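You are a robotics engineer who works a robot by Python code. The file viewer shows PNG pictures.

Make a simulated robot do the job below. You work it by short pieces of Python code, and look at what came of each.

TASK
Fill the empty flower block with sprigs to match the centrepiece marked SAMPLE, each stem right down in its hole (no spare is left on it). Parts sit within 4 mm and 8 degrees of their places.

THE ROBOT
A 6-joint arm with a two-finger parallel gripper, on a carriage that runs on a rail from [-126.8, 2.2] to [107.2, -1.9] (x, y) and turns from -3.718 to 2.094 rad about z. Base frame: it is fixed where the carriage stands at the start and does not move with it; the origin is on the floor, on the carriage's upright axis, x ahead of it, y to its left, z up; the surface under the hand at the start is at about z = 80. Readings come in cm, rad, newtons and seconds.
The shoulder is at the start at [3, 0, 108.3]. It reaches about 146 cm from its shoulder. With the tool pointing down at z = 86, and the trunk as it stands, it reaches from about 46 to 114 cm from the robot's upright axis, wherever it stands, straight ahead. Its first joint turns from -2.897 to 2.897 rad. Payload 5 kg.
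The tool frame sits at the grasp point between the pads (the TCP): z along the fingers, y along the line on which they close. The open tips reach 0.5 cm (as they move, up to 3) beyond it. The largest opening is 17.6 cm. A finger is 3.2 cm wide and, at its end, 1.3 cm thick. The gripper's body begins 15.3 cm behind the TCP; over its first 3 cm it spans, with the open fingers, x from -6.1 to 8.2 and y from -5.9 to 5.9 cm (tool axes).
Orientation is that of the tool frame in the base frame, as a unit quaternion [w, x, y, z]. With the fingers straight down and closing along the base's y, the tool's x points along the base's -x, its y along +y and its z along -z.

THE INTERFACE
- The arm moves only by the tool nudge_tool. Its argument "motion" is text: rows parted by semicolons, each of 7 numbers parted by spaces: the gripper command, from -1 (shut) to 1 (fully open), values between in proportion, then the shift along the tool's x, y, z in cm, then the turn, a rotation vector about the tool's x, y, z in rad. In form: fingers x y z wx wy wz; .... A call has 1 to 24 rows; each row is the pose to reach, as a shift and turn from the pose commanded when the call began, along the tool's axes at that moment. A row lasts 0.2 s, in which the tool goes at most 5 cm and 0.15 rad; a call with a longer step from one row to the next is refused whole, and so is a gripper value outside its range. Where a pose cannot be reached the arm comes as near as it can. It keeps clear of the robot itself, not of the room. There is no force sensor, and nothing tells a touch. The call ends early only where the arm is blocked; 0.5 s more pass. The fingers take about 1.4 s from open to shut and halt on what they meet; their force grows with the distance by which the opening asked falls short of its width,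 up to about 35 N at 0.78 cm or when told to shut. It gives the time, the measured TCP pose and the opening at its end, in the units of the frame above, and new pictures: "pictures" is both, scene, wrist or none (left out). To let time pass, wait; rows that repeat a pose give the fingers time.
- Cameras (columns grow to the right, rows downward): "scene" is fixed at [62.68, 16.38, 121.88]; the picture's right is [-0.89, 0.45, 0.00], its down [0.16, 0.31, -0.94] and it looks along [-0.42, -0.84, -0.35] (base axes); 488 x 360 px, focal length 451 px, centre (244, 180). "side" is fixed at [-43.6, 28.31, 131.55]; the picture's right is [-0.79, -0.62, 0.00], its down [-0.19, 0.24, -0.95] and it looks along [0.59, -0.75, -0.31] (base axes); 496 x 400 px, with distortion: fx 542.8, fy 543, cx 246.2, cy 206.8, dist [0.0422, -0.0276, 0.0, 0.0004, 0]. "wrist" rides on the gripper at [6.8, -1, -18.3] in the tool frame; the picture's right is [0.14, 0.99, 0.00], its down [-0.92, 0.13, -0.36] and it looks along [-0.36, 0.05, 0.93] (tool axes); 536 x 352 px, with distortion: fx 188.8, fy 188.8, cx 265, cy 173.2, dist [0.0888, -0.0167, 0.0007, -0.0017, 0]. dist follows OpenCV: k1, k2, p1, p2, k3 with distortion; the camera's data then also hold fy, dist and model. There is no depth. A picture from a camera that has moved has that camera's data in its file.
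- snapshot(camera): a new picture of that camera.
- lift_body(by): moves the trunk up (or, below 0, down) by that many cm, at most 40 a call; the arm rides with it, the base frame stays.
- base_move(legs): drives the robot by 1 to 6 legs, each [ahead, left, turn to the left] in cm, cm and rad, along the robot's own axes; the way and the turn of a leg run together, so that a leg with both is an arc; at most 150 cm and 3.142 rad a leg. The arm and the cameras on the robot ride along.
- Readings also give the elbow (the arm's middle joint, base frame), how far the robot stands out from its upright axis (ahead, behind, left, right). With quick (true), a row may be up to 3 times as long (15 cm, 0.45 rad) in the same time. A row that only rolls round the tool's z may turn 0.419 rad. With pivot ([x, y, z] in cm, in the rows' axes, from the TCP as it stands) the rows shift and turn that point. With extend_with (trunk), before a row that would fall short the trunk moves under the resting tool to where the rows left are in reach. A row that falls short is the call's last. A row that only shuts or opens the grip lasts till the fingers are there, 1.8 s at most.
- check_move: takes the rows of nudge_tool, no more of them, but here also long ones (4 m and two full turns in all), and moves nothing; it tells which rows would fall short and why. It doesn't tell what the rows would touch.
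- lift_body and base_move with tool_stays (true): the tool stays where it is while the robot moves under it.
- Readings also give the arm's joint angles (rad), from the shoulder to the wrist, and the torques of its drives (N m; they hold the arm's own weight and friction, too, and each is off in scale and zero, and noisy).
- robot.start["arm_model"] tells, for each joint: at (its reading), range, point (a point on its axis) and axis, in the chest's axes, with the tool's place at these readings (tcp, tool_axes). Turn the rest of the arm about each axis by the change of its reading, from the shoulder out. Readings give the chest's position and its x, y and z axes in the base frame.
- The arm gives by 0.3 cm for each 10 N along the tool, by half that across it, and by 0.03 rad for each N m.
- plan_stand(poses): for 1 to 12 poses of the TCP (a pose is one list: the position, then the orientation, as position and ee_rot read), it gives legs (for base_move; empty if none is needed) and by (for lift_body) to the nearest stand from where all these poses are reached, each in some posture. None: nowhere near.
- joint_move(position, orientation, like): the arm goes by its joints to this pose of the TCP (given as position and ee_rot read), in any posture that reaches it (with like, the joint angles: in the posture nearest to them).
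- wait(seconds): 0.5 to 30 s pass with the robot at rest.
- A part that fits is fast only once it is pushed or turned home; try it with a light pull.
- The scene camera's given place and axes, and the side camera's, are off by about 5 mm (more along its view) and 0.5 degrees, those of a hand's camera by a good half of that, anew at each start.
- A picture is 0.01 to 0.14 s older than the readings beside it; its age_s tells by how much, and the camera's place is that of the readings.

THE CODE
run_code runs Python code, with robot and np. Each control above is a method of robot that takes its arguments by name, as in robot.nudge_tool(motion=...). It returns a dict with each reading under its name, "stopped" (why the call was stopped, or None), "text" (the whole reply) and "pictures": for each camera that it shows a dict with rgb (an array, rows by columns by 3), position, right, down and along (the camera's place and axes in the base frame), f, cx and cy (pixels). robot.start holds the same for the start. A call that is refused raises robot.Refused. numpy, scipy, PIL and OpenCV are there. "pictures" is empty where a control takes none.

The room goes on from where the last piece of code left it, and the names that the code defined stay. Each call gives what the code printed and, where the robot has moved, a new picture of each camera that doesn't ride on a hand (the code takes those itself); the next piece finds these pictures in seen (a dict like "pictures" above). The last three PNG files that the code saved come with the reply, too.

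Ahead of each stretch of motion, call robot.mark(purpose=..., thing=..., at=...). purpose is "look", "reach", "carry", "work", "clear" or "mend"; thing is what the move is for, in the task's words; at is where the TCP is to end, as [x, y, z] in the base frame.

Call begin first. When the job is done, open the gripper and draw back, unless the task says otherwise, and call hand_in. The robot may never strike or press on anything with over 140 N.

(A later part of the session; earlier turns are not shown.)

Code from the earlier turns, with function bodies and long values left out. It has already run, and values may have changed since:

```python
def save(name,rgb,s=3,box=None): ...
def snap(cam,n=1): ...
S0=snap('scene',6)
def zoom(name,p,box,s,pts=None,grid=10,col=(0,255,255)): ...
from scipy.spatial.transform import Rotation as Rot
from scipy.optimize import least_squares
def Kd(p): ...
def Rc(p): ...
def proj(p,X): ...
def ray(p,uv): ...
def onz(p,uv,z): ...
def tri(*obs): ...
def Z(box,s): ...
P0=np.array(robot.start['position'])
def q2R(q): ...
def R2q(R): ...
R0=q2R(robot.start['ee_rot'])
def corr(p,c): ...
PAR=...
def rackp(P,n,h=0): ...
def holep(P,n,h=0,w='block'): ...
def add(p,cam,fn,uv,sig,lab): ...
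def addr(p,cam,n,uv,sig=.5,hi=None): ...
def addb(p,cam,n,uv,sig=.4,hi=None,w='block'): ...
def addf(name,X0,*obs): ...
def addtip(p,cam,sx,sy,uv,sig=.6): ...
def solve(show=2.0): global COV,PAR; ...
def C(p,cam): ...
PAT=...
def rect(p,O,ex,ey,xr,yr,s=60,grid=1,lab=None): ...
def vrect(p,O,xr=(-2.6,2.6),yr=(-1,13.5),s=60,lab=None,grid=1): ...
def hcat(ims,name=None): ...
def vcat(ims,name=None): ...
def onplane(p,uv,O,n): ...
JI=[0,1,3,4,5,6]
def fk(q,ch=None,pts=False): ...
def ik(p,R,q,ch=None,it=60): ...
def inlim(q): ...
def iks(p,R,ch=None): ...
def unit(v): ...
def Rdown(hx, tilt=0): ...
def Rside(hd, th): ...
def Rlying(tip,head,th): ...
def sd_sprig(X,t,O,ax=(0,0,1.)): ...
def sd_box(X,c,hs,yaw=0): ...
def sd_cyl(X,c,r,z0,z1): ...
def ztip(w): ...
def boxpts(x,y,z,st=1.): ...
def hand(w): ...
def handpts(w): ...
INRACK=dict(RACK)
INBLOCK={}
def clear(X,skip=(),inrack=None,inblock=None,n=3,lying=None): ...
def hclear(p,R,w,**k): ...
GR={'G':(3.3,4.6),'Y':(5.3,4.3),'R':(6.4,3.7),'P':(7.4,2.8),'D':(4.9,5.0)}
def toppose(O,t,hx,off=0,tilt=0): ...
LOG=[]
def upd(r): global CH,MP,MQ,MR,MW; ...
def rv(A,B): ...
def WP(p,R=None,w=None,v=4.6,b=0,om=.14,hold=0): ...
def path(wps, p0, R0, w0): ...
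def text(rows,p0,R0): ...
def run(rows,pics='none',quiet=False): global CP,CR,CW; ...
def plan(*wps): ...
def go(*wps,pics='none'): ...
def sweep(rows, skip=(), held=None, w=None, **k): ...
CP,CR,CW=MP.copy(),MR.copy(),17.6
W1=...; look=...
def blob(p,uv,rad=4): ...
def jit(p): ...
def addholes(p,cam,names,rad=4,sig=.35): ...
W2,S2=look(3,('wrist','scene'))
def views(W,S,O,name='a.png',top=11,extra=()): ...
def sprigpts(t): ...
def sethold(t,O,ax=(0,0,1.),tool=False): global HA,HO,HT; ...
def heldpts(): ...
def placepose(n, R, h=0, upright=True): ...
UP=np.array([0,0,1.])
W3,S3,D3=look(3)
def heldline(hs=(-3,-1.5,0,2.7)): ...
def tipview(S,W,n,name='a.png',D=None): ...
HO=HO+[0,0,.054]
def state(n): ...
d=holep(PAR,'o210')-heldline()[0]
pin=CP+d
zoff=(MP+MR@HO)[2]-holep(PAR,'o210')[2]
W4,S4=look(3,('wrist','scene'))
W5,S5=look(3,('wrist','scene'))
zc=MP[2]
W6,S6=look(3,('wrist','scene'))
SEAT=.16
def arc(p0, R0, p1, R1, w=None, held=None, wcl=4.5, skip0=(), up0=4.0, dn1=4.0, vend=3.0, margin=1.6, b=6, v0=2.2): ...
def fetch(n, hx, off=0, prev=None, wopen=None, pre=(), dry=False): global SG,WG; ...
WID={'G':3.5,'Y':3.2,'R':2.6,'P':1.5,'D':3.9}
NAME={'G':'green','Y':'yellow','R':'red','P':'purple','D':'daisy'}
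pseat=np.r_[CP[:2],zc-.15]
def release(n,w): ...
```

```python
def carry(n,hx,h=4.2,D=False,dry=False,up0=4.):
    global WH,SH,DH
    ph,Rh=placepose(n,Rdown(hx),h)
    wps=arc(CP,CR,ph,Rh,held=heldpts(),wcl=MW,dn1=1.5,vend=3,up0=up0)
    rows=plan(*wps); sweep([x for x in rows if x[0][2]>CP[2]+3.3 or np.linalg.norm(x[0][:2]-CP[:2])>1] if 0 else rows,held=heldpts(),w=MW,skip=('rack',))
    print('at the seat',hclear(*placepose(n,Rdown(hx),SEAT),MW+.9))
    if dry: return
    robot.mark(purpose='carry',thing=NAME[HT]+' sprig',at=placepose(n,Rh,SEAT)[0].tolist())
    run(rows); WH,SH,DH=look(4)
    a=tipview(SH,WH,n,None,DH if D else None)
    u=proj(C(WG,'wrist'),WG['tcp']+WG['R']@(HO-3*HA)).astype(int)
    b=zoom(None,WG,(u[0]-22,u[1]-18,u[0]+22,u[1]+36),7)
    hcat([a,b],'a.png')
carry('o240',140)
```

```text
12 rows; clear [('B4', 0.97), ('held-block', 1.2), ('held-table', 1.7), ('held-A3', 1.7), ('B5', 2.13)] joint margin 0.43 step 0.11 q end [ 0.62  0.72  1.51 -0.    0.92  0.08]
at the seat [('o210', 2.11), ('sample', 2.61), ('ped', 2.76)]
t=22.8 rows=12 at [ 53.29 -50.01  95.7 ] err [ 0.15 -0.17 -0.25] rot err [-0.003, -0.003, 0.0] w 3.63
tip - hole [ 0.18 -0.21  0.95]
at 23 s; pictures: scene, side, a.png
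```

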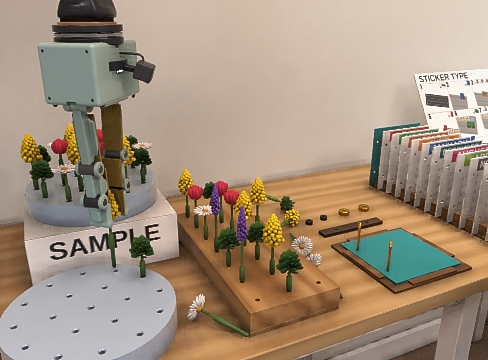

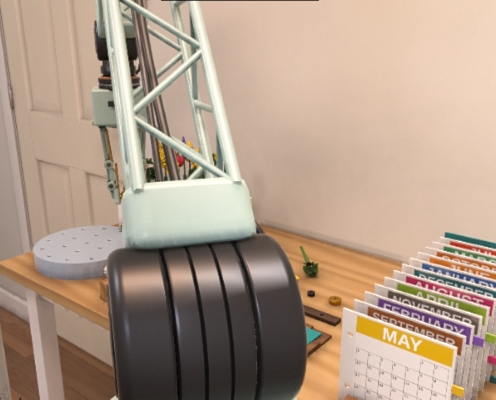

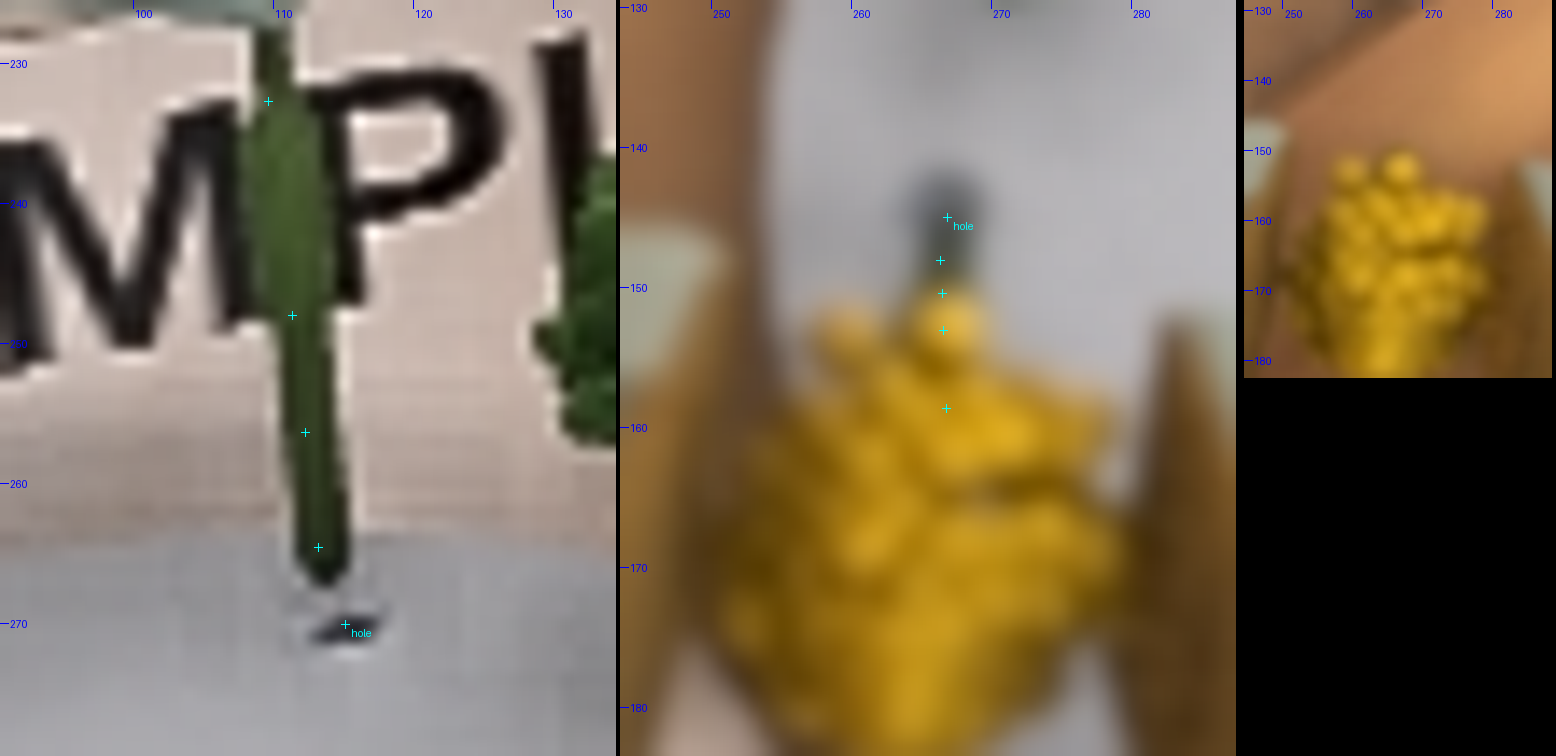

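```python
def insert(n,extra=(0,0),press=.25,show=True):
    global WI,SI
    d=holep(PAR,n)-heldline()[0]; tipz=-d[2]; d[2]=0; d[:2]+=extra
    pin=CP+d; zoff=(MP+MR@HO)[2]-holep(PAR,n,SEAT)[2]; pe=pin-(zoff+press)*UP
    robot.mark(purpose='carry',thing=NAME[HT]+' sprig',at=pe.tolist())
    go(WP(pin-max(tipz-.65,0)*UP,v=.6),WP(pin-(tipz+.5)*UP,v=.65),WP(pe+.7*UP,v=1.3),WP(pe,v=.8,hold=1)); state(n)
    WI,SI=look(3,('wrist','scene'))
    if show: views(WI,SI,holep(PAR,n,SEAT))
    return (MP+MR@HO)[2]-holep(PAR,n,SEAT)[2]
insert('o240',(-.03,.03))
```

```text
t=24.2 rows=5 at [ 53.08 -49.92  93.8 ] err [ 0.15 -0.32  1.89] rot err [-0.014, -0.01, 0.0] w 3.55
  shoulder - hole [ 0.02 -0.2   2.05] tilt 1.0 deg torques [-3.76, -35.78, -4.64, -3.89, 0.48, 0.84, -0.26]
at 24 s; pictures: scene, side, a.png
```

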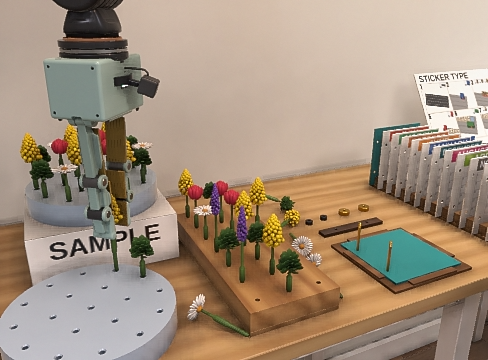

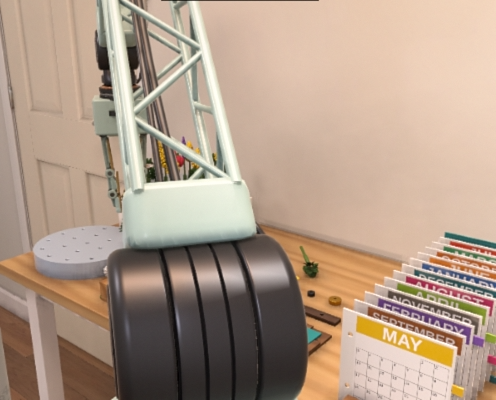

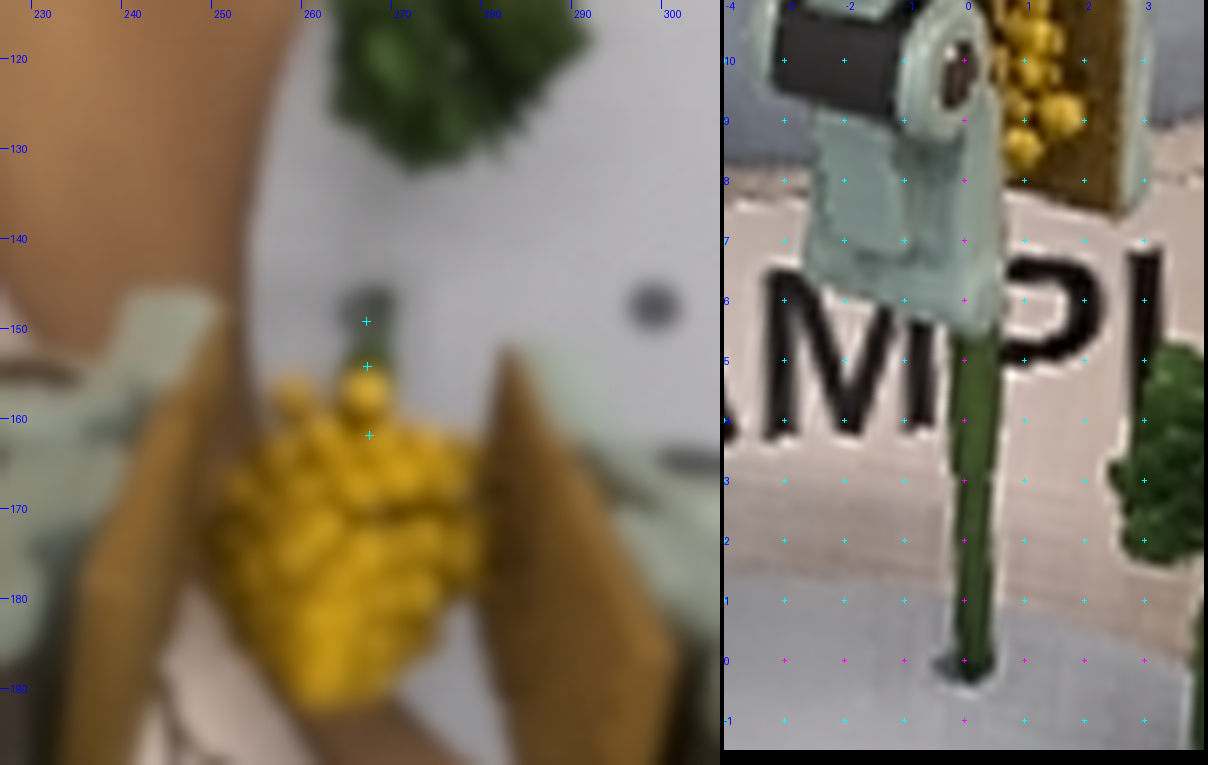

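```python
robot.mark(purpose='mend',thing='yellow sprig',at=[53.14,-49.84,94.35])
go(WP([CP[0],CP[1],94.2],v=1.5,b=.2),WP([53.14,-49.84,94.35],v=.3,hold=2))
print(LOG[-1]['joint torques'])
WH,SH,DH=look(5)
HO=HO-[0,0,1.0]
tipview(SH,WH,'o240')
print([(l['t'],l['position']) for l in LOG[-3:]], robot.snapshot(camera='wrist').keys())
```

```text
t=25.3 rows=4 at [ 53.45 -49.84  94.32] err [ 0.31  0.   -0.03] rot err [-0.002, 0.001, 0.002] w 3.55
[0.74, -72.41, -3.98, -22.8, -0.61, 0.09, -0.28]
tip - hole [ 0.3  -0.02  0.57]
[(22.8, [53.29, -50.01, 95.7]), (24.2, [53.08, -49.92, 93.8]), (25.3, [53.45, -49.84, 94.32])] dict_keys(['stopped', 'text', 'taken', 'pictures'])
at 25 s; pictures: scene, side, a.png
```

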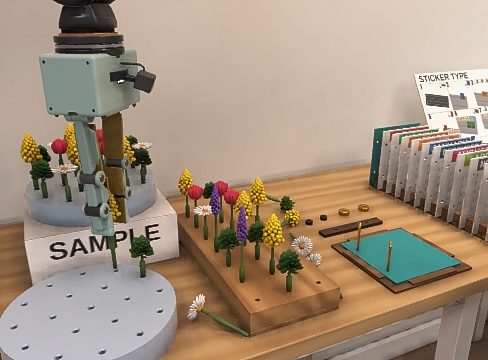

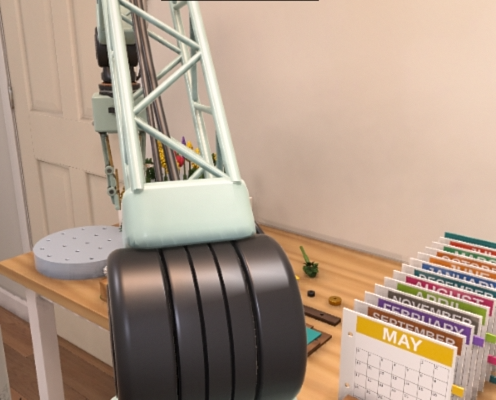

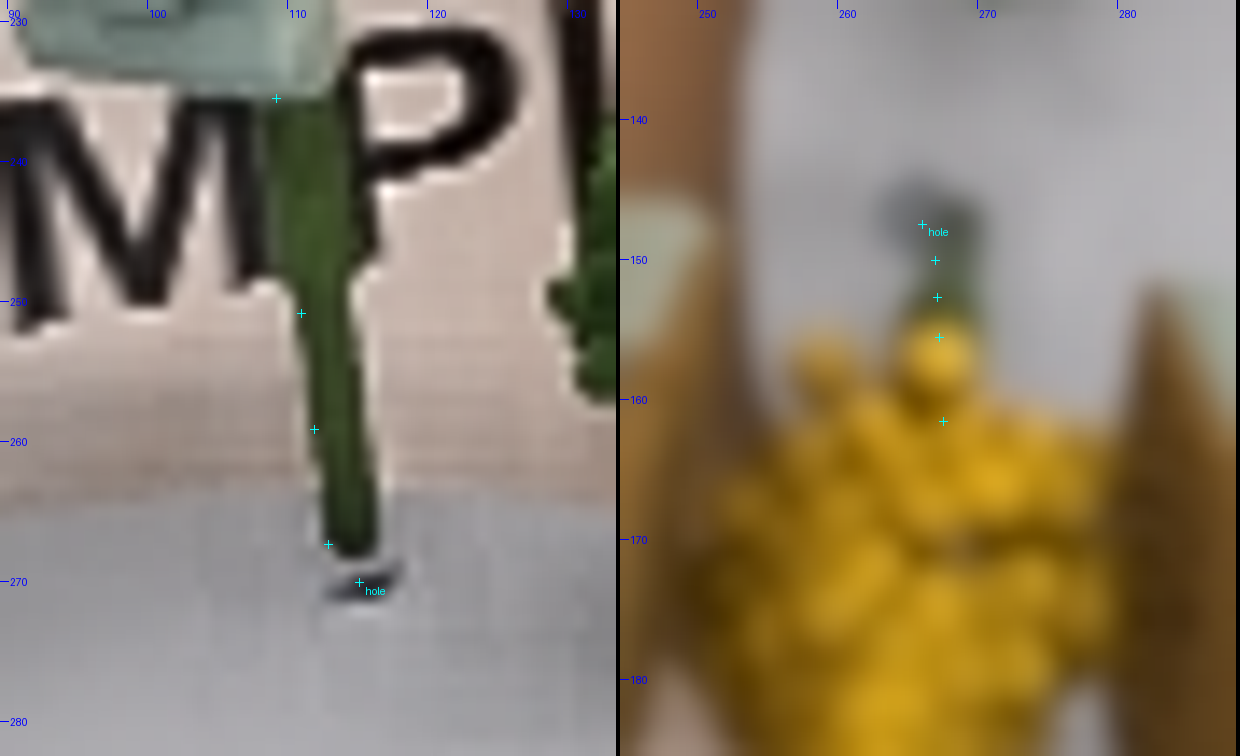

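```python
errs=[(0,0,0),(-0.11,-0.04,-0.03),(-0.04,-0.15,0.2),(-0.05,-0.14,-0.06),(0.02,-0.17,.42),(0.02,-0.16,.76),(0.05,0.03,0.03),(0,-0.02,0.02),(0.08,0.11,0.04),(-0.23,0.05,-0.06),(0.15,-0.17,-0.25),(0.15,-0.32,1.89),(0.31,0,-0.03)]
rerr=[(0,0,0),(0,0,0.006),(0.001,-0.003,-0.007),(0.006,-0.001,0.004),(0.007,0.001,0.004),(0.004,0.003,0.001),(0.004,0.003,0.005),(0.005,0.002,0.001),(0.001,0.006,0.004),(0,0,-0.001),(-0.003,-0.003,0),(-.014,-.01,0),(-0.002,0.001,0.002)]
ch0=np.mean([l['chest position'] for l in LOG],0);print(ch0,np.std([l['chest position'] for l in LOG],0))
for l,e,re_ in zip(LOG,errs,rerr):
    q=np.array(l['joint angles'])[JI];mp=np.array(l['position']);P,R=fk(q,ch0)
    cp=mp-e;cr=Rot.from_rotvec(-np.array(re_)).as_matrix()@q2R(l['ee_rot']);qc,_=ik(cp,cr,q,ch0)
    print(l['t'],'fk-meas',P-mp,'fk-cmd',P-cp,'q-qc mrad',((q-qc)*1000).round(0),'q',np.round(q,3).tolist(),l['chest position'])
```

```text
[-19.87   0.35 108.26] [0.05 0.04 0.05]
4.8 fk-meas [-0.19 -0.08 -0.06] fk-cmd [-0.19 -0.08 -0.06] q-qc mrad [ 3.  0.  1.  0. -2. -1.] q [1.276, 0.311, 1.778, 0.0, 1.052, -1.276] [-19.83, 0.31, 108.21]
7.5 fk-meas [-0.02 -0.1  -0.04] fk-cmd [-0.13 -0.14 -0.07] q-qc mrad [ 3.  0.  2.  0. -4. -5.] q [0.653, 0.328, 2.25, 0.0, 0.562, 0.148] [-19.87, 0.32, 108.21]
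9.3 fk-meas [-0.   -0.11 -0.06] fk-cmd [-0.04 -0.26  0.14] q-qc mrad [ 7. -2. -3. 11.  3. -9.] q [0.653, 0.44, 2.3, 0.01, 0.401, 0.148] [-19.84, 0.31, 108.21]
12.8 fk-meas [-0.11 -0.04  0.05] fk-cmd [-0.16 -0.18 -0.01] q-qc mrad [ 4.  1. -1.  4.  3. -8.] q [0.616, 0.67, 1.649, 0.007, 0.824, 0.251] [-19.86, 0.32, 108.21]
14.2 fk-meas [-0.07  0.06 -0.09] fk-cmd [-0.05 -0.11  0.33] q-qc mrad [ 3. -1. -6.  6. 12. -9.] q [0.614, 0.712, 1.669, 0.009, 0.764, 0.251] [-19.88, 0.33, 108.22]
14.6 fk-meas [-0.1   0.02 -0.08] fk-cmd [-0.08 -0.14  0.68] q-qc mrad [ 3. -5. -8.  4. 18. -7.] q [0.614, 0.712, 1.669, 0.007, 0.764, 0.253] [-19.93, 0.39, 108.39]
15.4 fk-meas [-0.17 -0.2  -0.12] fk-cmd [-0.12 -0.17 -0.09] q-qc mrad [ 3.  3. -3.  2.  5. -4.] q [0.614, 0.709, 1.669, 0.005, 0.766, 0.255] [-19.84, 0.39, 108.26]
15.8 fk-meas [-0.1  -0.16  0.17] fk-cmd [-0.1  -0.18  0.19] q-qc mrad [ 3. -1. -4.  1.  7. -4.] q [0.614, 0.71, 1.67, 0.005, 0.763, 0.255] [-19.85, 0.38, 108.27]
16.6 fk-meas [-0.16 -0.21 -0.08] fk-cmd [-0.08 -0.1  -0.04] q-qc mrad [ 0.  1. -2. -5.  3.  2.] q [0.611, 0.712, 1.672, -0.002, 0.759, 0.262] [-19.83, 0.39, 108.27]
19.9 fk-meas [-0.17 -0.14 -0.04] fk-cmd [-0.4  -0.09 -0.1 ] q-qc mrad [ 6.  0.  4.  0. -2. -2.] q [0.791, 0.475, 2.154, 0.0, 0.515, 0.016] [-19.83, 0.39, 108.27]
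22.8 fk-meas [-0.14 -0.02 -0.03] fk-cmd [ 0.01 -0.19 -0.28] q-qc mrad [ 1.  2.  2. -2. -8.  1.] q [0.623, 0.719, 1.51, -0.002, 0.909, 0.077] [-19.84, 0.39, 108.27]
24.2 fk-meas [-0.02 -0.2  -0.1 ] fk-cmd [ 0.13 -0.52  1.79] q-qc mrad [  2. -17.  -8.  -7.  10.   5.] q [0.623, 0.731, 1.534, -0.007, 0.862, 0.082] [-20.03, 0.39, 108.34]
25.3 fk-meas [-0.3  -0.12 -0.13] fk-cmd [ 0.01 -0.12 -0.16] q-qc mrad [ 1.  3. -2. -0. -1. -1.] q [0.623, 0.733, 1.517, 0.0, 0.892, 0.075] [-19.91, 0.3, 108.29]
at 25 s; pictures: none, as the robot has not moved
```

```python
def greyhole(W,u,rad=6):
    u0,v0=np.round(u).astype(int);R_=rad+2
    if u0<R_ or v0<R_ or u0>=536-R_ or v0>=352-R_: return False
    w=W['rgb'][v0-R_:v0+R_+1,u0-R_:u0+R_+1].astype(float);U,V=np.meshgrid(np.arange(-R_,R_+1),np.arange(-R_,R_+1));d=np.hypot(U,V);ring=w[(d>rad-.5)&(d<=R_-1)]
    return ring.mean(1).std()<9 and (ring[:,2]-ring[:,1]).min()>-7 and ring.mean()>90
def localize(W,say=True):
    # correct the hand's reading by the block's holes in the wrist picture; returns camera, shift
    pc=corr(W,PAR['wrist']);X=[];U=[];nm=[]
    for n in PAT:
        if n in INBLOCK: continue
        u=proj(pc,holep(PAR,n))
        if np.dot(holep(PAR,n)-pc['position'],pc['along'])>3 and greyhole(W,u):
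            b,m=blob(W,u,5)
            if b is not None and m>30 and np.linalg.norm(b-u)<3.5 and greyhole(W,b): X.append(holep(PAR,n));U.append(b);nm.append(n)
    if not X: print('no holes seen'); return pc,np.zeros(3)
    X=np.array(X);U=np.array(U)
    def cam(x):
        q=dict(pc);Rm=Rot.from_rotvec(x[3:]).as_matrix();q['position']=W['tcp']+x[:3]+Rm@(pc['position']-W['tcp'])
        for k in('right','down','along'): q[k]=Rm@pc[k]
        return q
    r=least_squares(lambda x:np.r_[((proj(cam(x),X)-U)/.25).ravel(),x[:3]/.09,x[3:]/.0015],np.zeros(6),loss='soft_l1',f_scale=2)
    if say: print(len(X),'holes; shift',r.x[:3],'rot',r.x[3:].round(4).tolist(),'rms px %.2f'%(np.sqrt(np.mean(r.fun[:-6]**2))*.25))
    W['holes']=dict(zip(nm,U))
    return cam(r.x),r.x[:3]
wc,sh=localize(WH)
X,e=tri((wc,(268.2,147.6)),(C(SH,'scene'),(114.3,266.6)));print('tip-hole',X-holep(PAR,'o240'),e,'tool',MR.T@(X-MP-sh))
X2=onplane(C(SH,'scene'),(111.6,245),X,[0,1,0]);print(X2-X)
print('hole px',proj(wc,holep(PAR,'o240')),proj(C(SH,'scene'),holep(PAR,'o240')))
for W in (W3,W4,W5,W6,WI): localize(W)
zoom('a.png',WH,(150,60,420,260),6,{n:proj(wc,holep(PAR,n)) for n in WH['holes']})
```

```text
13 holes; shift [ 0.05 -0.08  0.05] rot [-0.0001, -0.0005, 0.0004] rms px 0.07
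tip-hole [0.09 0.28 0.82] [[0.0, 0.2], [0.2, 0.0]] tool [0.24 0.25 9.92]
[0.06 0.   3.9 ]
hole px [266.33 146.9 ] [115.21 270.11]
13 holes; shift [-0.    0.01  0.01] rot [0.0002, 0.0003, -0.0001] rms px 0.09
14 holes; shift [ 0.08 -0.05  0.16] rot [0.0002, -0.0009, 0.0003] rms px 0.09
14 holes; shift [ 0.09 -0.06  0.15] rot [0.0001, -0.001, 0.0003] rms px 0.09
11 holes; shift [ 0.08 -0.16 -0.01] rot [-0.0005, -0.0, 0.0002] rms px 0.12
11 holes; shift [ 0.05 -0.13 -0.02] rot [-0.0003, 0.0003, -0.0006] rms px 0.09
at 25 s; pictures: a.png
```

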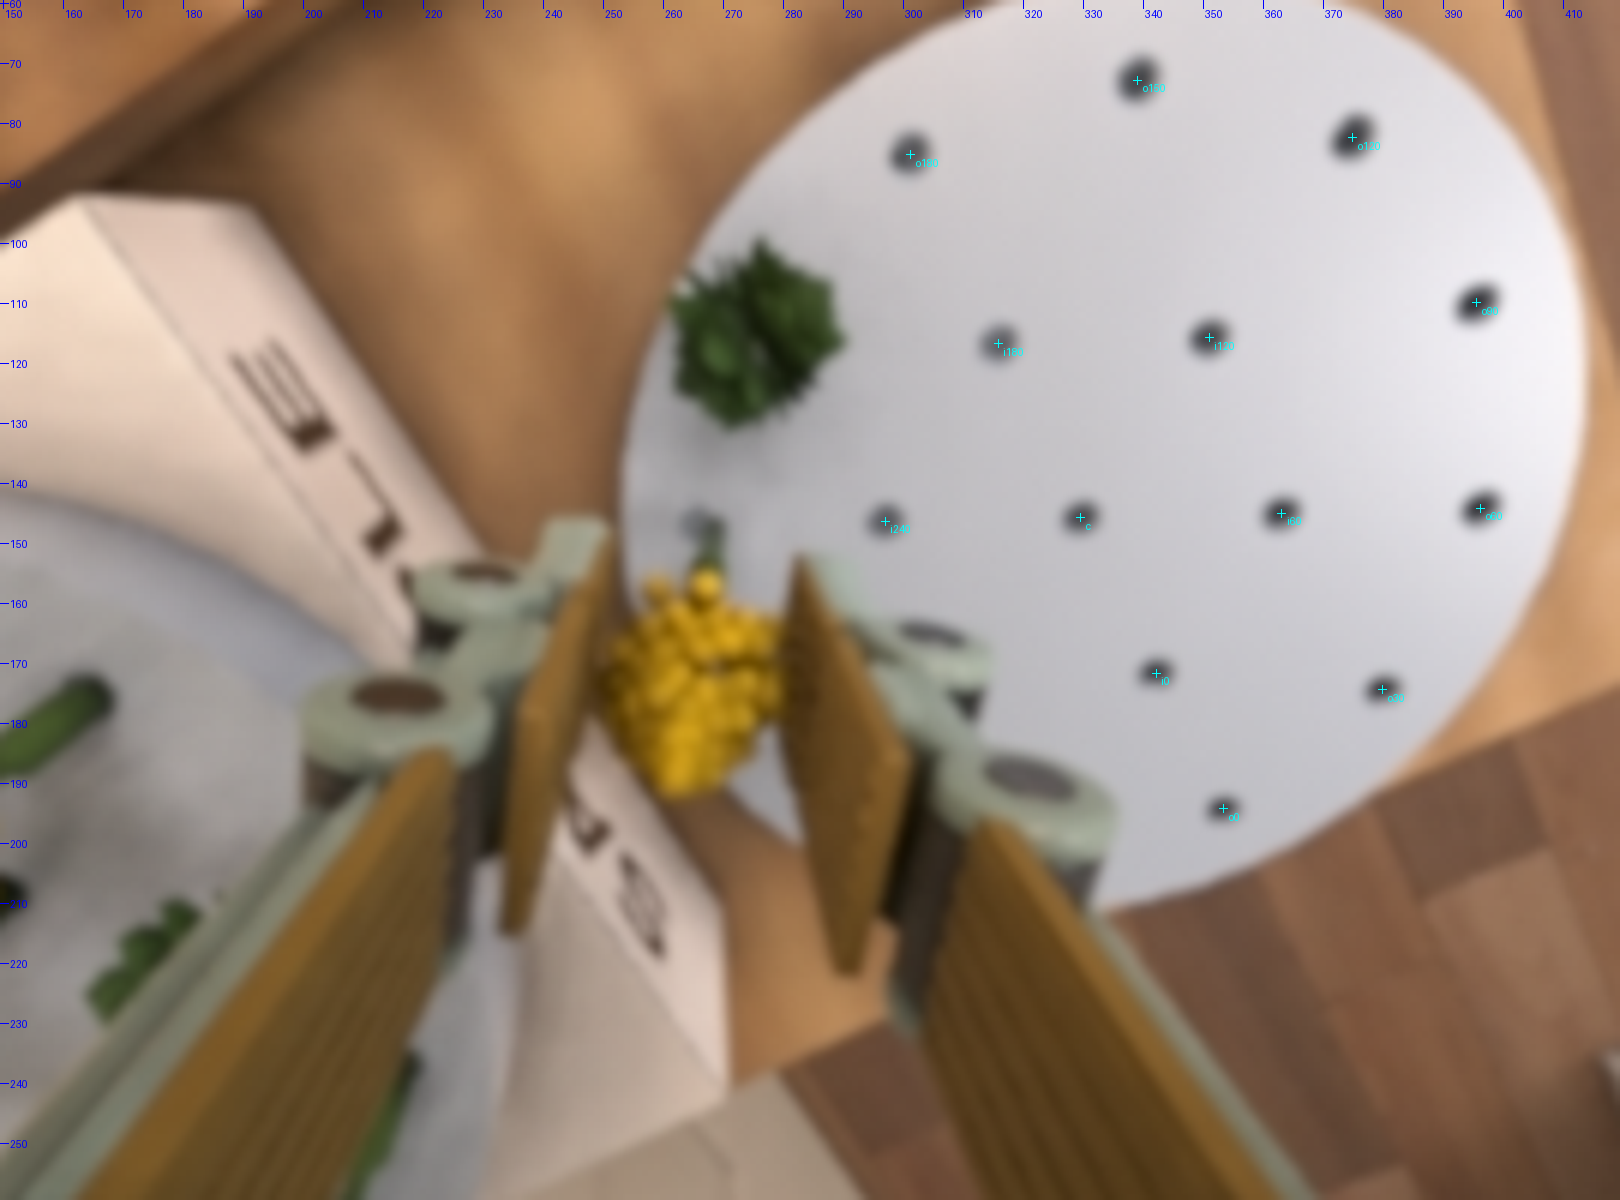

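```python
TIP=MR.T@(X-MP-sh); HA=unit(np.array([-.2,0,TIP[2]-9.2])-TIP); HO=TIP+3*HA; print(HO,HA)
def tipnow(W,n):
    wc,sh=localize(W); d=MP+sh+MR@(HO-3*HA)-holep(PAR,n,SEAT); print('  tip - hole',d,' true-cmd',MP+sh-CP); return d,wc,sh
go(WP(CP+[-.09,-.28,-.2],v=.25),WP(CP+[-.09,-.28,-.45],v=.25,hold=1))
WH,SH=look(4,('wrist','scene')); d,wc,sh=tipnow(WH,'o240'); print(MQ.round(3).tolist())
tipview(SH,WH,'o240')
```

```text
[0.1  0.17 6.93] [-0.05 -0.03 -1.  ]
t=26.4 rows=3 at [ 53.1  -50.02  93.89] err [ 0.05  0.1  -0.01] rot err [-0.002, 0.001, 0.002] w 3.55
13 holes; shift [ 0.11 -0.06  0.24] rot [0.0002, -0.0009, -0.0002] rms px 0.09
  tip - hole [-0.2   0.11  0.41]  true-cmd [0.16 0.04 0.23]
[0.627, 0.735, 1.52, 0.0, 0.885, 0.072]
tip - hole [-0.31  0.17  0.34]
at 26 s; pictures: scene, side, a.png
```

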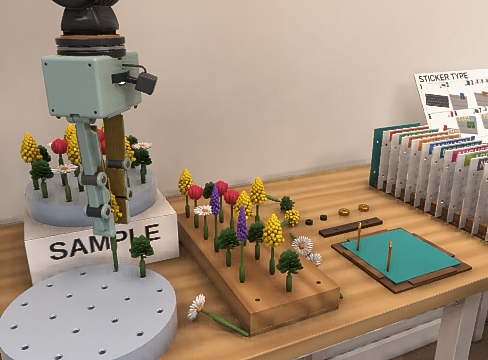

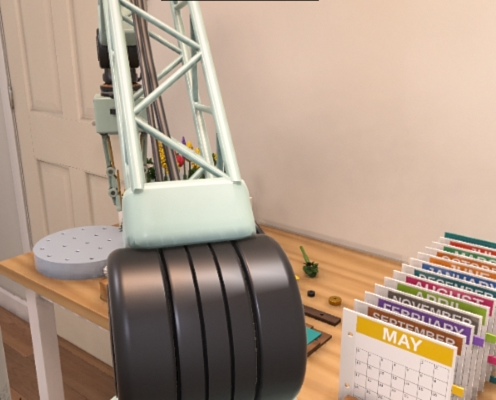

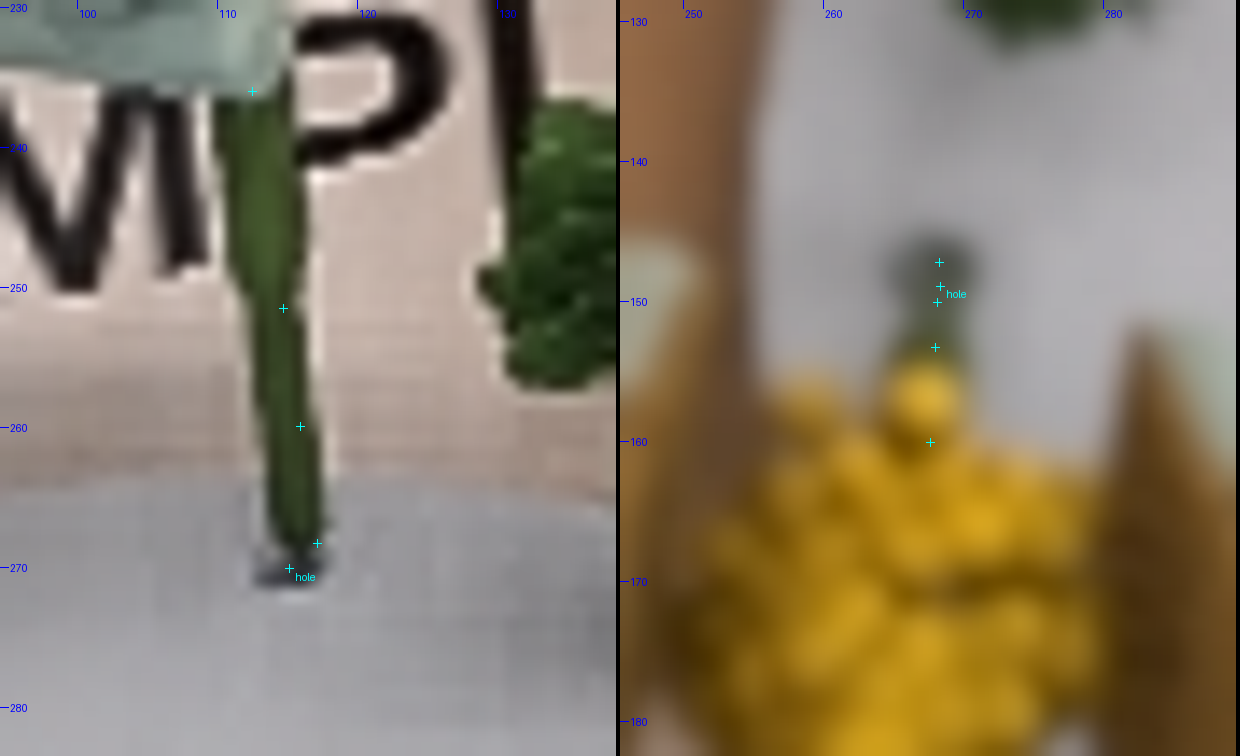

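```python
go(WP(CP+[.08,-.04,-.15],v=.25),WP(CP+[.08,-.04,-1.05],v=.5,hold=1)); state('o240')
WH,SH=look(4,('wrist','scene')); d,wc,sh=tipnow(WH,'o240')
tipview(SH,WH,'o240')
```

```text
t=27.3 rows=3 at [ 53.15 -50.15  92.98] err [0.02 0.01 0.13] rot err [-0.003, -0.001, 0.004] w 3.55
  shoulder - hole [-0.19 -0.11  2.42] tilt 3.0 deg torques [1.05, -75.15, -4.74, -21.65, -0.39, 0.31, -0.31]
11 holes; shift [ 0.14 -0.1   0.32] rot [0.0002, -0.0015, 0.0005] rms px 0.10
  tip - hole [-0.1  -0.07 -0.41]  true-cmd [ 0.16 -0.09  0.45]
tip - hole [-0.24  0.04 -0.57]
at 27 s; pictures: scene, side, a.png
```

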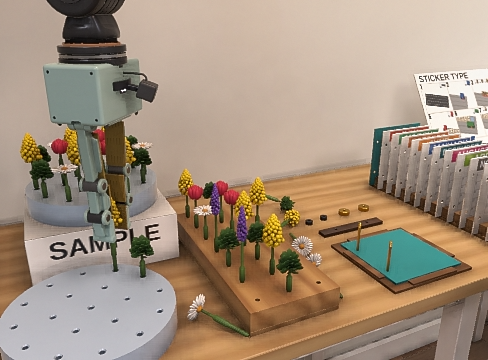

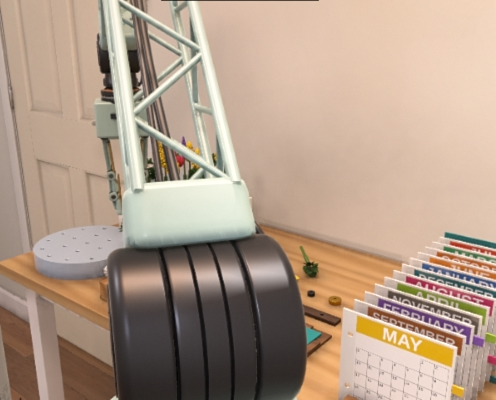

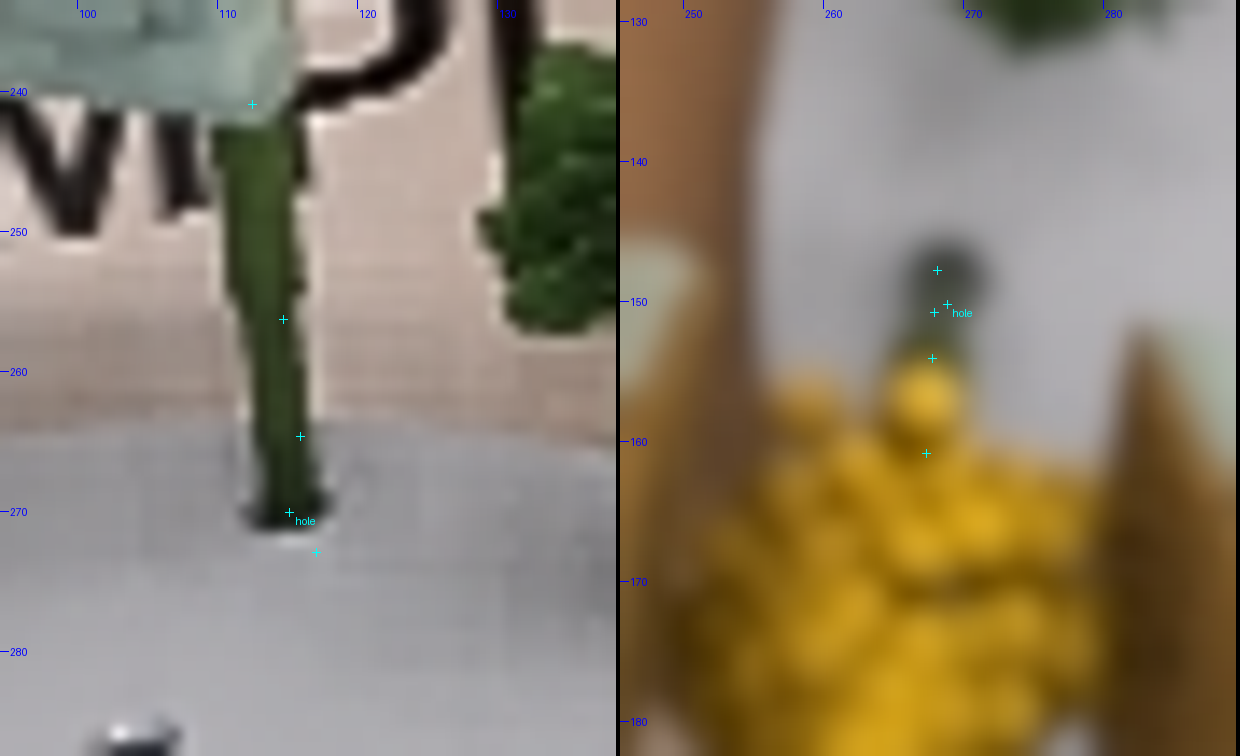

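```python
wstart=robot.start['pictures']['wrist']
CAMP=R0.T@(wstart['position']-P0); CAMR=R0.T@Rc(wstart).T; print(CAMP)
def toolof(pc): 
    R=Rc(pc).T@CAMR.T; return pc['position']-R@CAMP,R
for W in (W1,W2,W3,W4,W5,W6,WG,WI,WH): print(toolof(W)[0]-W['tcp'],rv(W['R'],toolof(W)[1]).round(4).tolist())
g=MP+sh+MR@(HO+6.2*HA); dd=holep(PAR,'o240')-g; dd[2]=0; print('head off',dd)
pe=CP+.7*dd; pe[2]=holep(PAR,'o240',SEAT)[2]+HO[2]-.3
robot.mark(purpose='work',thing='yellow sprig',at=pe.tolist())
go(WP(pe,v=.9,hold=1)); state('o240')
WI,SI=look(3,('wrist','scene'));localize(WI);print(toolof(WI)[0]-MP)
views(WI,SI,holep(PAR,'o240',SEAT))
```

```text
[  6.89  -0.83 -18.29]
[-0.06 -0.03 -0.03] [-0.0008, -0.0009, 0.0003]
[-0.03 -0.03 -0.02] [-0.002, 0.0019, -0.0039]
[-0.02 -0.05  0.04] [0.0018, -0.0024, -0.0002]
[-0.14  0.06 -0.08] [0.0011, -0.0004, -0.0005]
[-0.13  0.06 -0.07] [-0.0012, 0.0008, -0.0028]
[-0.16 -0.01 -0.05] [-0.002, -0.0011, 0.0018]
[-0.17 -0.18  0.06] [0.0011, 0.0012, 0.0002]
[-0.16  0.04  0.09] [-0.0004, 0.0, -0.0025]
[-0.19 -0.07 -0.16] [0.0016, 0.0007, 0.0022]
head off [-0.06  0.52  0.  ]
t=28.3 rows=3 at [ 53.03 -49.87  90.67] err [-0.06 -0.07  0.25] rot err [-0.017, 0.006, 0.0] w 3.55
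  shoulder - hole [-0.36  0.07  0.11] tilt 2.5 deg torques [-3.18, -68.16, -4.88, -18.41, 1.03, 0.39, -0.25]
10 holes; shift [-0.01 -0.11  0.11] rot [0.0001, -0.0003, 0.0001] rms px 0.07
[ 0.07 -0.05 -0.01]
at 28 s; pictures: scene, side, a.png
```

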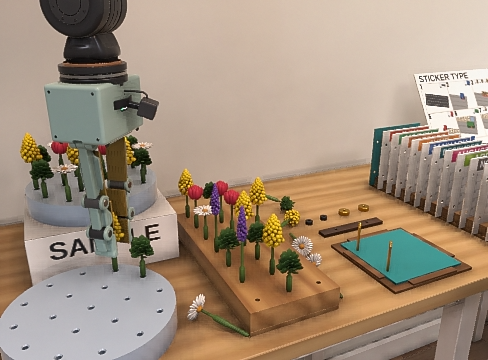

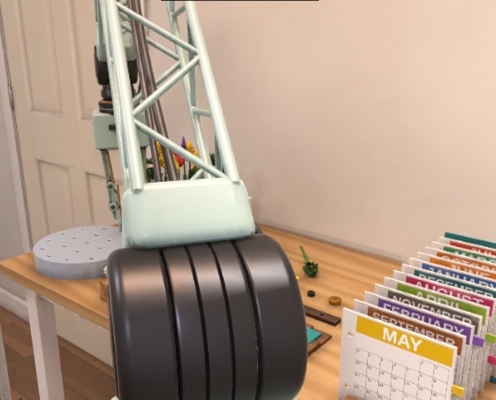

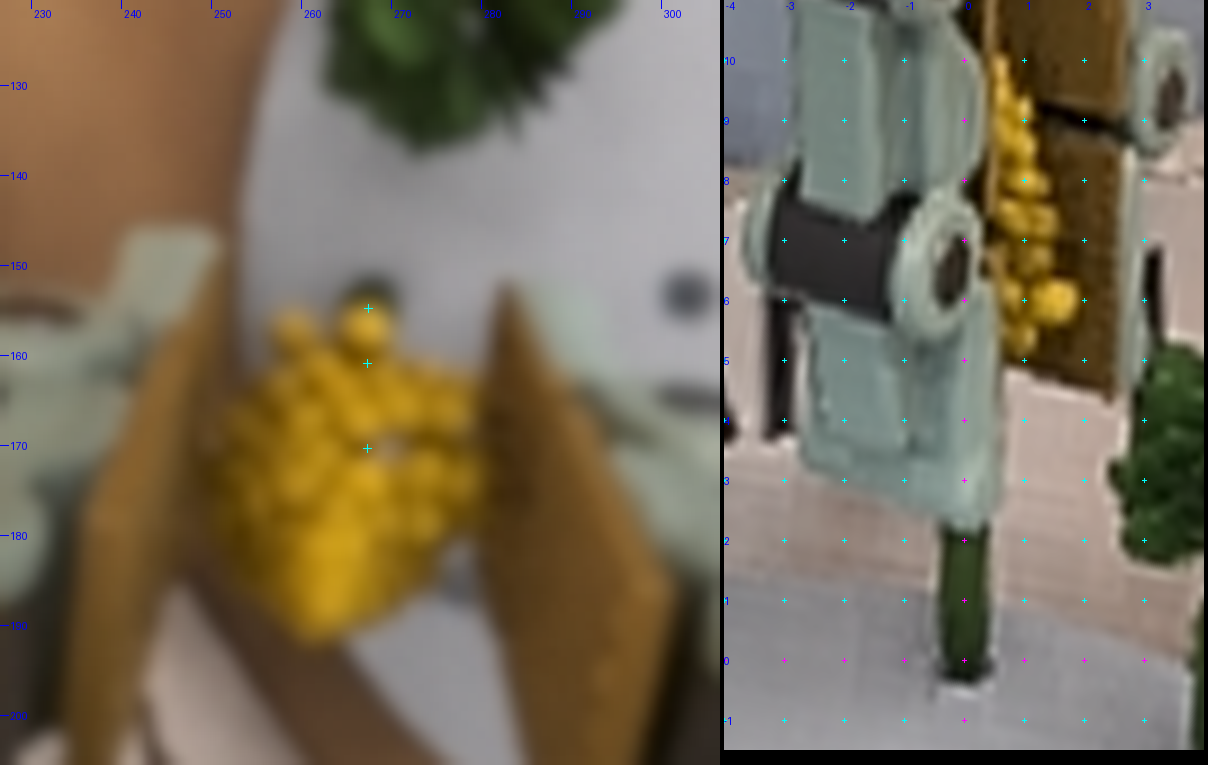

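```python
Ws=[W1,W2,W3,W4,W5,W6,WG,WI,WH]
print(np.mean([W['R'].T@(W['position']-W['tcp']) for W in Ws],0))
CAMP=np.array([6.83,-.97,-18.29]); CAMR=Rot.from_matrix([W['R'].T@Rc(W).T for W in Ws]).mean().as_matrix()
def wcam(W,p,R):
    q=dict(W);q['position']=p+R@CAMP;q['right'],q['down'],q['along']=(R@CAMR).T; return corr(q,PAR['wrist'])
def fused(W):
    p2,R2=toolof(W); return (W['tcp']+p2)/2,W['R']@Rot.from_rotvec(rv(W['R'],R2)/2).as_matrix()
def findholes(W,pc):
    out={}
    for n in PAT:
        if n in INBLOCK: continue
        u=proj(pc,holep(PAR,n))
        if np.dot(holep(PAR,n)-pc['position'],pc['along'])>3 and greyhole(W,u):
            b,m=blob(W,u,5)
            if b is not None and m>30 and np.linalg.norm(b-u)<3.5 and greyhole(W,b): out[n]=b
    return out
def localize(W,say=True):
    p0,R0_=fused(W); H=W.get('holes') or findholes(W,wcam(W,p0,R0_)); W['holes']=H
    if not H: print('no holes seen'); return p0,R0_
    X=np.array([holep(PAR,n) for n in H]);U=np.array(list(H.values()))
    f=lambda x:(p0+x[:3],Rot.from_rotvec(x[3:]).as_matrix()@R0_)
    r=least_squares(lambda x:np.r_[((proj(wcam(W,*f(x)),X)-U)/.25).ravel(),x[:3]/.06,x[3:]/.0012],np.zeros(6),loss='soft_l1',f_scale=2)
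    if say: print(len(X),'holes; shift',r.x[:3],'rot',r.x[3:].round(4).tolist(),'rms px %.2f'%(np.sqrt(np.mean(r.fun[:-6]**2))*.25))
    return f(r.x)
# refit with the close pictures, each with its fused pose
def usefused(W):
    p,R=fused(W);W['position']=p+R@CAMP;W['right'],W['down'],W['along']=(R@CAMR).T;W['tcp'],W['R']=p,R
for W in (W1,W3,W4,W6,WH,WI): usefused(W)
for W in (W4,W6,WH,WI):
    jit(W)
    for n,b in W['holes'].items(): addb(W,'wrist',n,b,.25)
solve()
for W in (W3,W4,W5,W6,WH,WI): localize(W)
```

```text
[  6.93  -0.93 -18.25]
rms 0.49250041364258607
   side rack A5 1 [-1.31 -0.69]
   side block o30 None [-0.91  0.13]
scene [-0.087, -0.379, 0.287, -0.007, 0.008, 0.002] [0.157, 0.162, 0.153, 0.001, 0.002, 0.001]
side [0.037, 0.388, -0.309, 0.003, -0.003, -0.0] [0.226, 0.214, 0.19, 0.002, 0.002, 0.001]
wrist [-0.282, -0.068, -0.086, 0.005, -0.005, 0.002] [0.069, 0.067, 0.111, 0.001, 0.001, 0.002]
rack [31.219, -47.962, 83.848, -0.018, 5.204, 5.204] [0.055, 0.06, 0.122, 0.002, 0.021, 0.013]
block [58.334, -41.408, 83.659, -0.017, 4.997, 9.801] [0.078, 0.072, 0.135, 0.002, 0.014, 0.023]
sample [52.917, -68.826, 92.675, -0.029] [0.082, 0.089, 0.126, 0.005]
H [10.452, 12.606, 7.296, 5.784] [0.047, 0.061, 0.08, 0.062]
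tipz [0.503] [0.095]
nut1 [11.193, -56.979, 80.329] [0.069, 0.091, 0.136]
nut2 [7.034, -57.558, 80.311] [0.069, 0.091, 0.135]
barh [8.638, -51.051, 80.746] [0.07, 0.09, 0.135]
D1c [20.145, -46.161, 81.956] [0.08, 0.105, 0.149]
corner [23.982, -29.938, 83.796] [0.095, 0.099, 0.143]
13 holes; shift [-0.02  0.05 -0.05] rot [0.0001, 0.0007, -0.0] rms px 0.10
14 holes; shift [0.   0.06 0.03] rot [0.0001, -0.0003, 0.0003] rms px 0.08
14 holes; shift [0.01 0.07 0.04] rot [0.0002, -0.0005, 0.0009] rms px 0.09
11 holes; shift [ 0.   -0.08 -0.09] rot [-0.0005, 0.0004, -0.0004] rms px 0.12
11 holes; shift [ 0.04 -0.03  0.11] rot [0.0002, -0.0008, -0.0002] rms px 0.10
10 holes; shift [ 0.   -0.02  0.03] rot [0.0, -0.0002, 0.0003] rms px 0.05
at 28 s; pictures: none, as the robot has not moved
```

```python
CAMP=np.array([6.88,-.95,-18.27]); SEAT=.15
def fetch(n,hx,off=0,prev=None,dry=False,tilt=0):
    global WG,SG
    t=INRACK[n]; p,R=toppose(rackp(PAR,n),t,hx,off,tilt)
    wps=arc(CP,CR,p,R,GR[t][1],wcl=max(GR[t][1],CW),v0=3); wps[-1:]=[WP(p+1.2*UP,v=3),WP(p,v=.8,hold=1)]
    rows=plan(*wps); sweep(rows,skip=(n,prev)); rows+=[(p,R,WID[t]-1.3)]
    if dry: return rows
    robot.mark(purpose='reach',thing=NAME[t]+' sprig in the rack',at=p.tolist())
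    run(rows); WG,SG=look(3,('wrist','scene')); tp,tR=fused(WG); del INRACK[n]
    O=tR.T@(rackp(PAR,n)-tp); a=tR.T@UP; g=O+GH[t]*a; print('grip point',g,'shoulder',O); g[1]=0; mid=O-1.5*a; ax=unit(g-mid)
    sethold(t,mid+1.5*ax,ax,True); print('held',HO,HA)
    ex=[vrect(C(SG,'scene'),holep(PAR,prev,SEAT),(-3,3),(-1.5,11),lab=prev)] if prev else []
    views(WG,SG,rackp(PAR,n),'g.png',extra=ex)
GH={'G':4.1,'Y':6.2,'R':7.3,'P':8.1,'D':5.8}
def carry(n,hx,h=3.75,D=False,dry=False,up0=4.,tilt=0):
    ph,Rh=placepose(n,Rdown(hx,tilt),h+SEAT)
    wps=arc(CP,CR,ph,Rh,held=heldpts(),wcl=MW,dn1=1.5,vend=3,up0=up0); wps[-1]['v']=.6
    rows=plan(*wps); sweep(rows,held=heldpts(),w=MW,skip=('rack',))
    print('at the seat',hclear(*placepose(n,Rdown(hx,tilt),SEAT),MW+.9))
    if dry: return
    robot.mark(purpose='carry',thing=NAME[HT]+' sprig',at=placepose(n,Rh,SEAT)[0].tolist())
    run(rows); aim(n,D)
def aim(n,D=False,name='a.png'):
    global WH,SH,DH,TP,TR,WCH
    WH,SH,DH=look(5); TP,TR=localize(WH); WCH=wcam(WH,TP,TR)
    L_=np.array([TP+TR@(HO+h*HA) for h in (-3,-1.5,0,2.7)]); ims=[]
    for p,pc,s,hw in [(SH,C(SH,'scene'),18,16),(WH,WCH,18,18)]+([(DH,C(DH,'side'),18,12)] if D else []):
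        uv=proj(pc,L_);u=uv[0].astype(int);pts={'_%d'%i:q for i,q in enumerate(uv)}; pts['hole']=proj(pc,holep(PAR,n,.05)); print('  tip px',uv[0].round(1),'hole px',pts['hole'].round(1))
        ims.append(zoom(None,p,(u[0]-hw,u[1]-32,u[0]+hw,u[1]+12) if p is not WH else (u[0]-hw,u[1]-12,u[0]+hw,u[1]+32),s,pts,grid=5))
    print('  tip - hole',L_[0]-holep(PAR,n,SEAT),' by command',CP+CR@(HO-3*HA)-holep(PAR,n,SEAT)); hcat(ims,name)
release('o240',4.5)
fetch('B6',134,prev='o240')
```

```text
t=29.0 rows=1 at [ 53.08 -49.83  90.47] err [-0.01 -0.03  0.05] rot err [0.001, 0.004, 0.0] w 4.52
14 rows; clear [('B5', 0.33), ('o210', 1.93), ('A5', 2.32), ('sample', 2.57), ('ped', 2.65)] joint margin 0.35 step 0.11 q end [ 0.59  0.48  2.21 -0.    0.45  0.21]
t=32.8 rows=15 at [ 31.37 -32.22  90.07] err [-0.12  0.13  0.04] rot err [-0.002, 0.001, -0.003] w 3.85
grip point [-0.12 -0.03  2.14] shoulder [-0.12 -0.02  6.24]
held [-0.12 -0.01  6.24] [-0.  0. -1.]
at 33 s; pictures: scene, side, g.png
```

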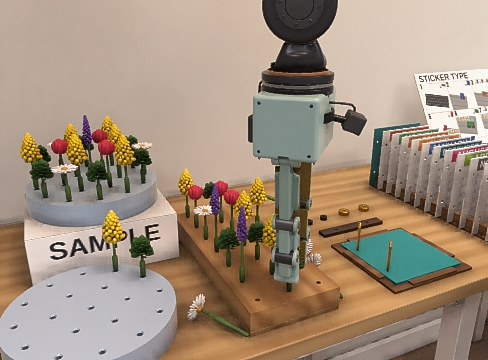

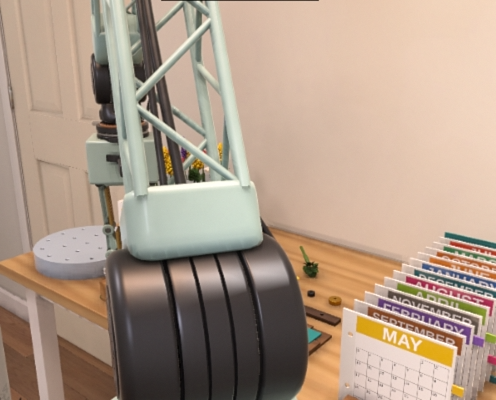

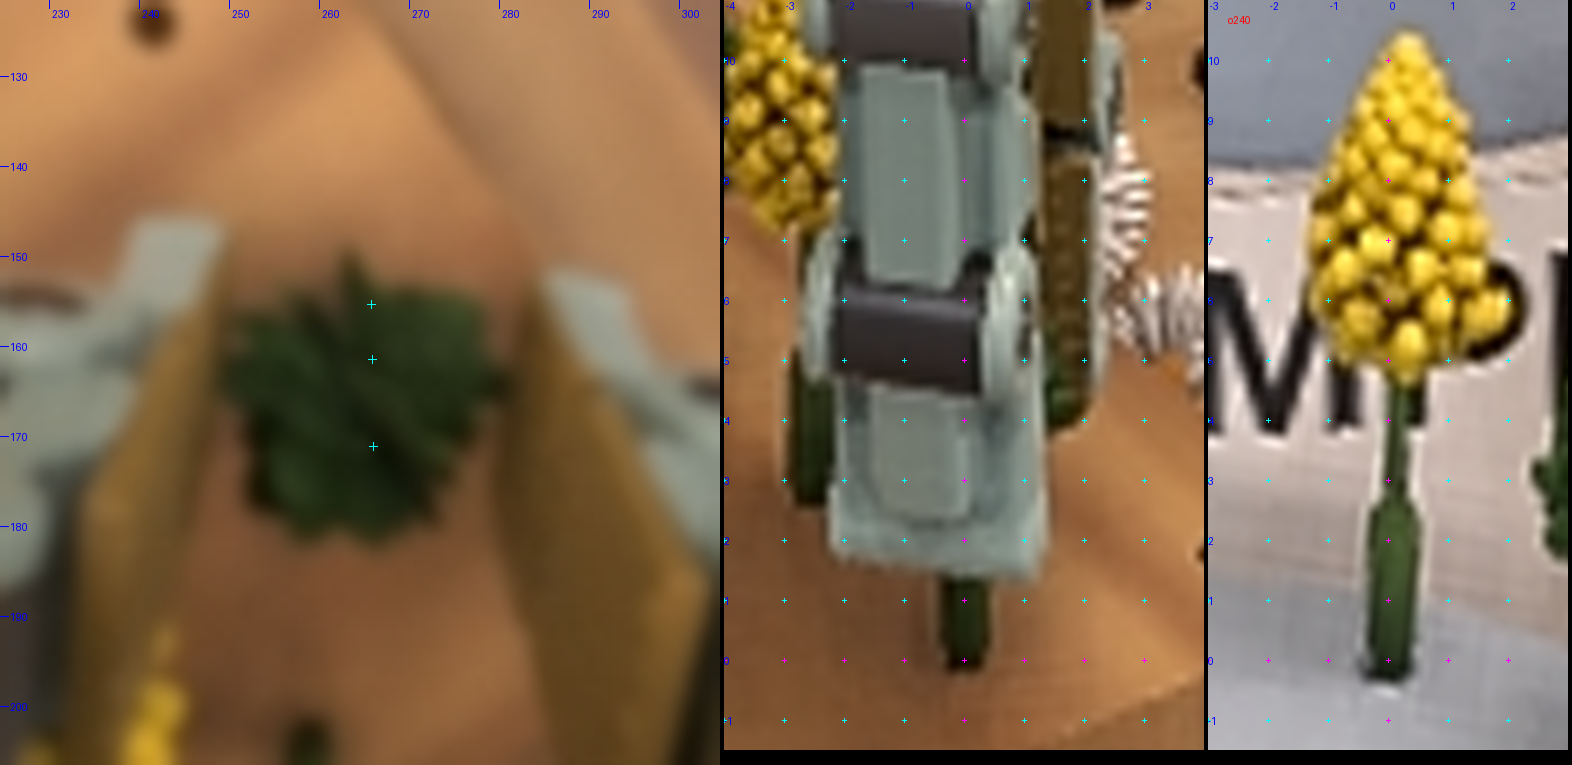

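```python
carry('o270',160)
```

```text
17 rows; clear [('B5', 0.41), ('held-block', 0.9), ('held-table', 1.61), ('held-B5', 1.76), ('held-o240', 2.0)] joint margin 0.36 step 0.13 q end [ 0.6   0.8   1.38  0.    0.96 -0.26]
at the seat [('ped', 0.96), ('sample', 1.56), ('So60', 1.6)]
t=36.6 rows=17 at [ 58.12 -51.25  93.82] err [ 0.07 -0.08  0.03] rot err [0.002, 0.0, -0.001] w 3.85
11 holes; shift [-0.11 -0.02 -0.02] rot [-0.0003, 0.0003, 0.0009] rms px 0.10
  tip px [ 81.8 267.5] hole px [ 82.2 272.9]
  tip px [265.7 150.1] hole px [266.  148.8]
  tip - hole [-0.05 -0.05  0.85]  by command [0.   0.   0.75]
at 37 s; pictures: scene, side, a.png
```

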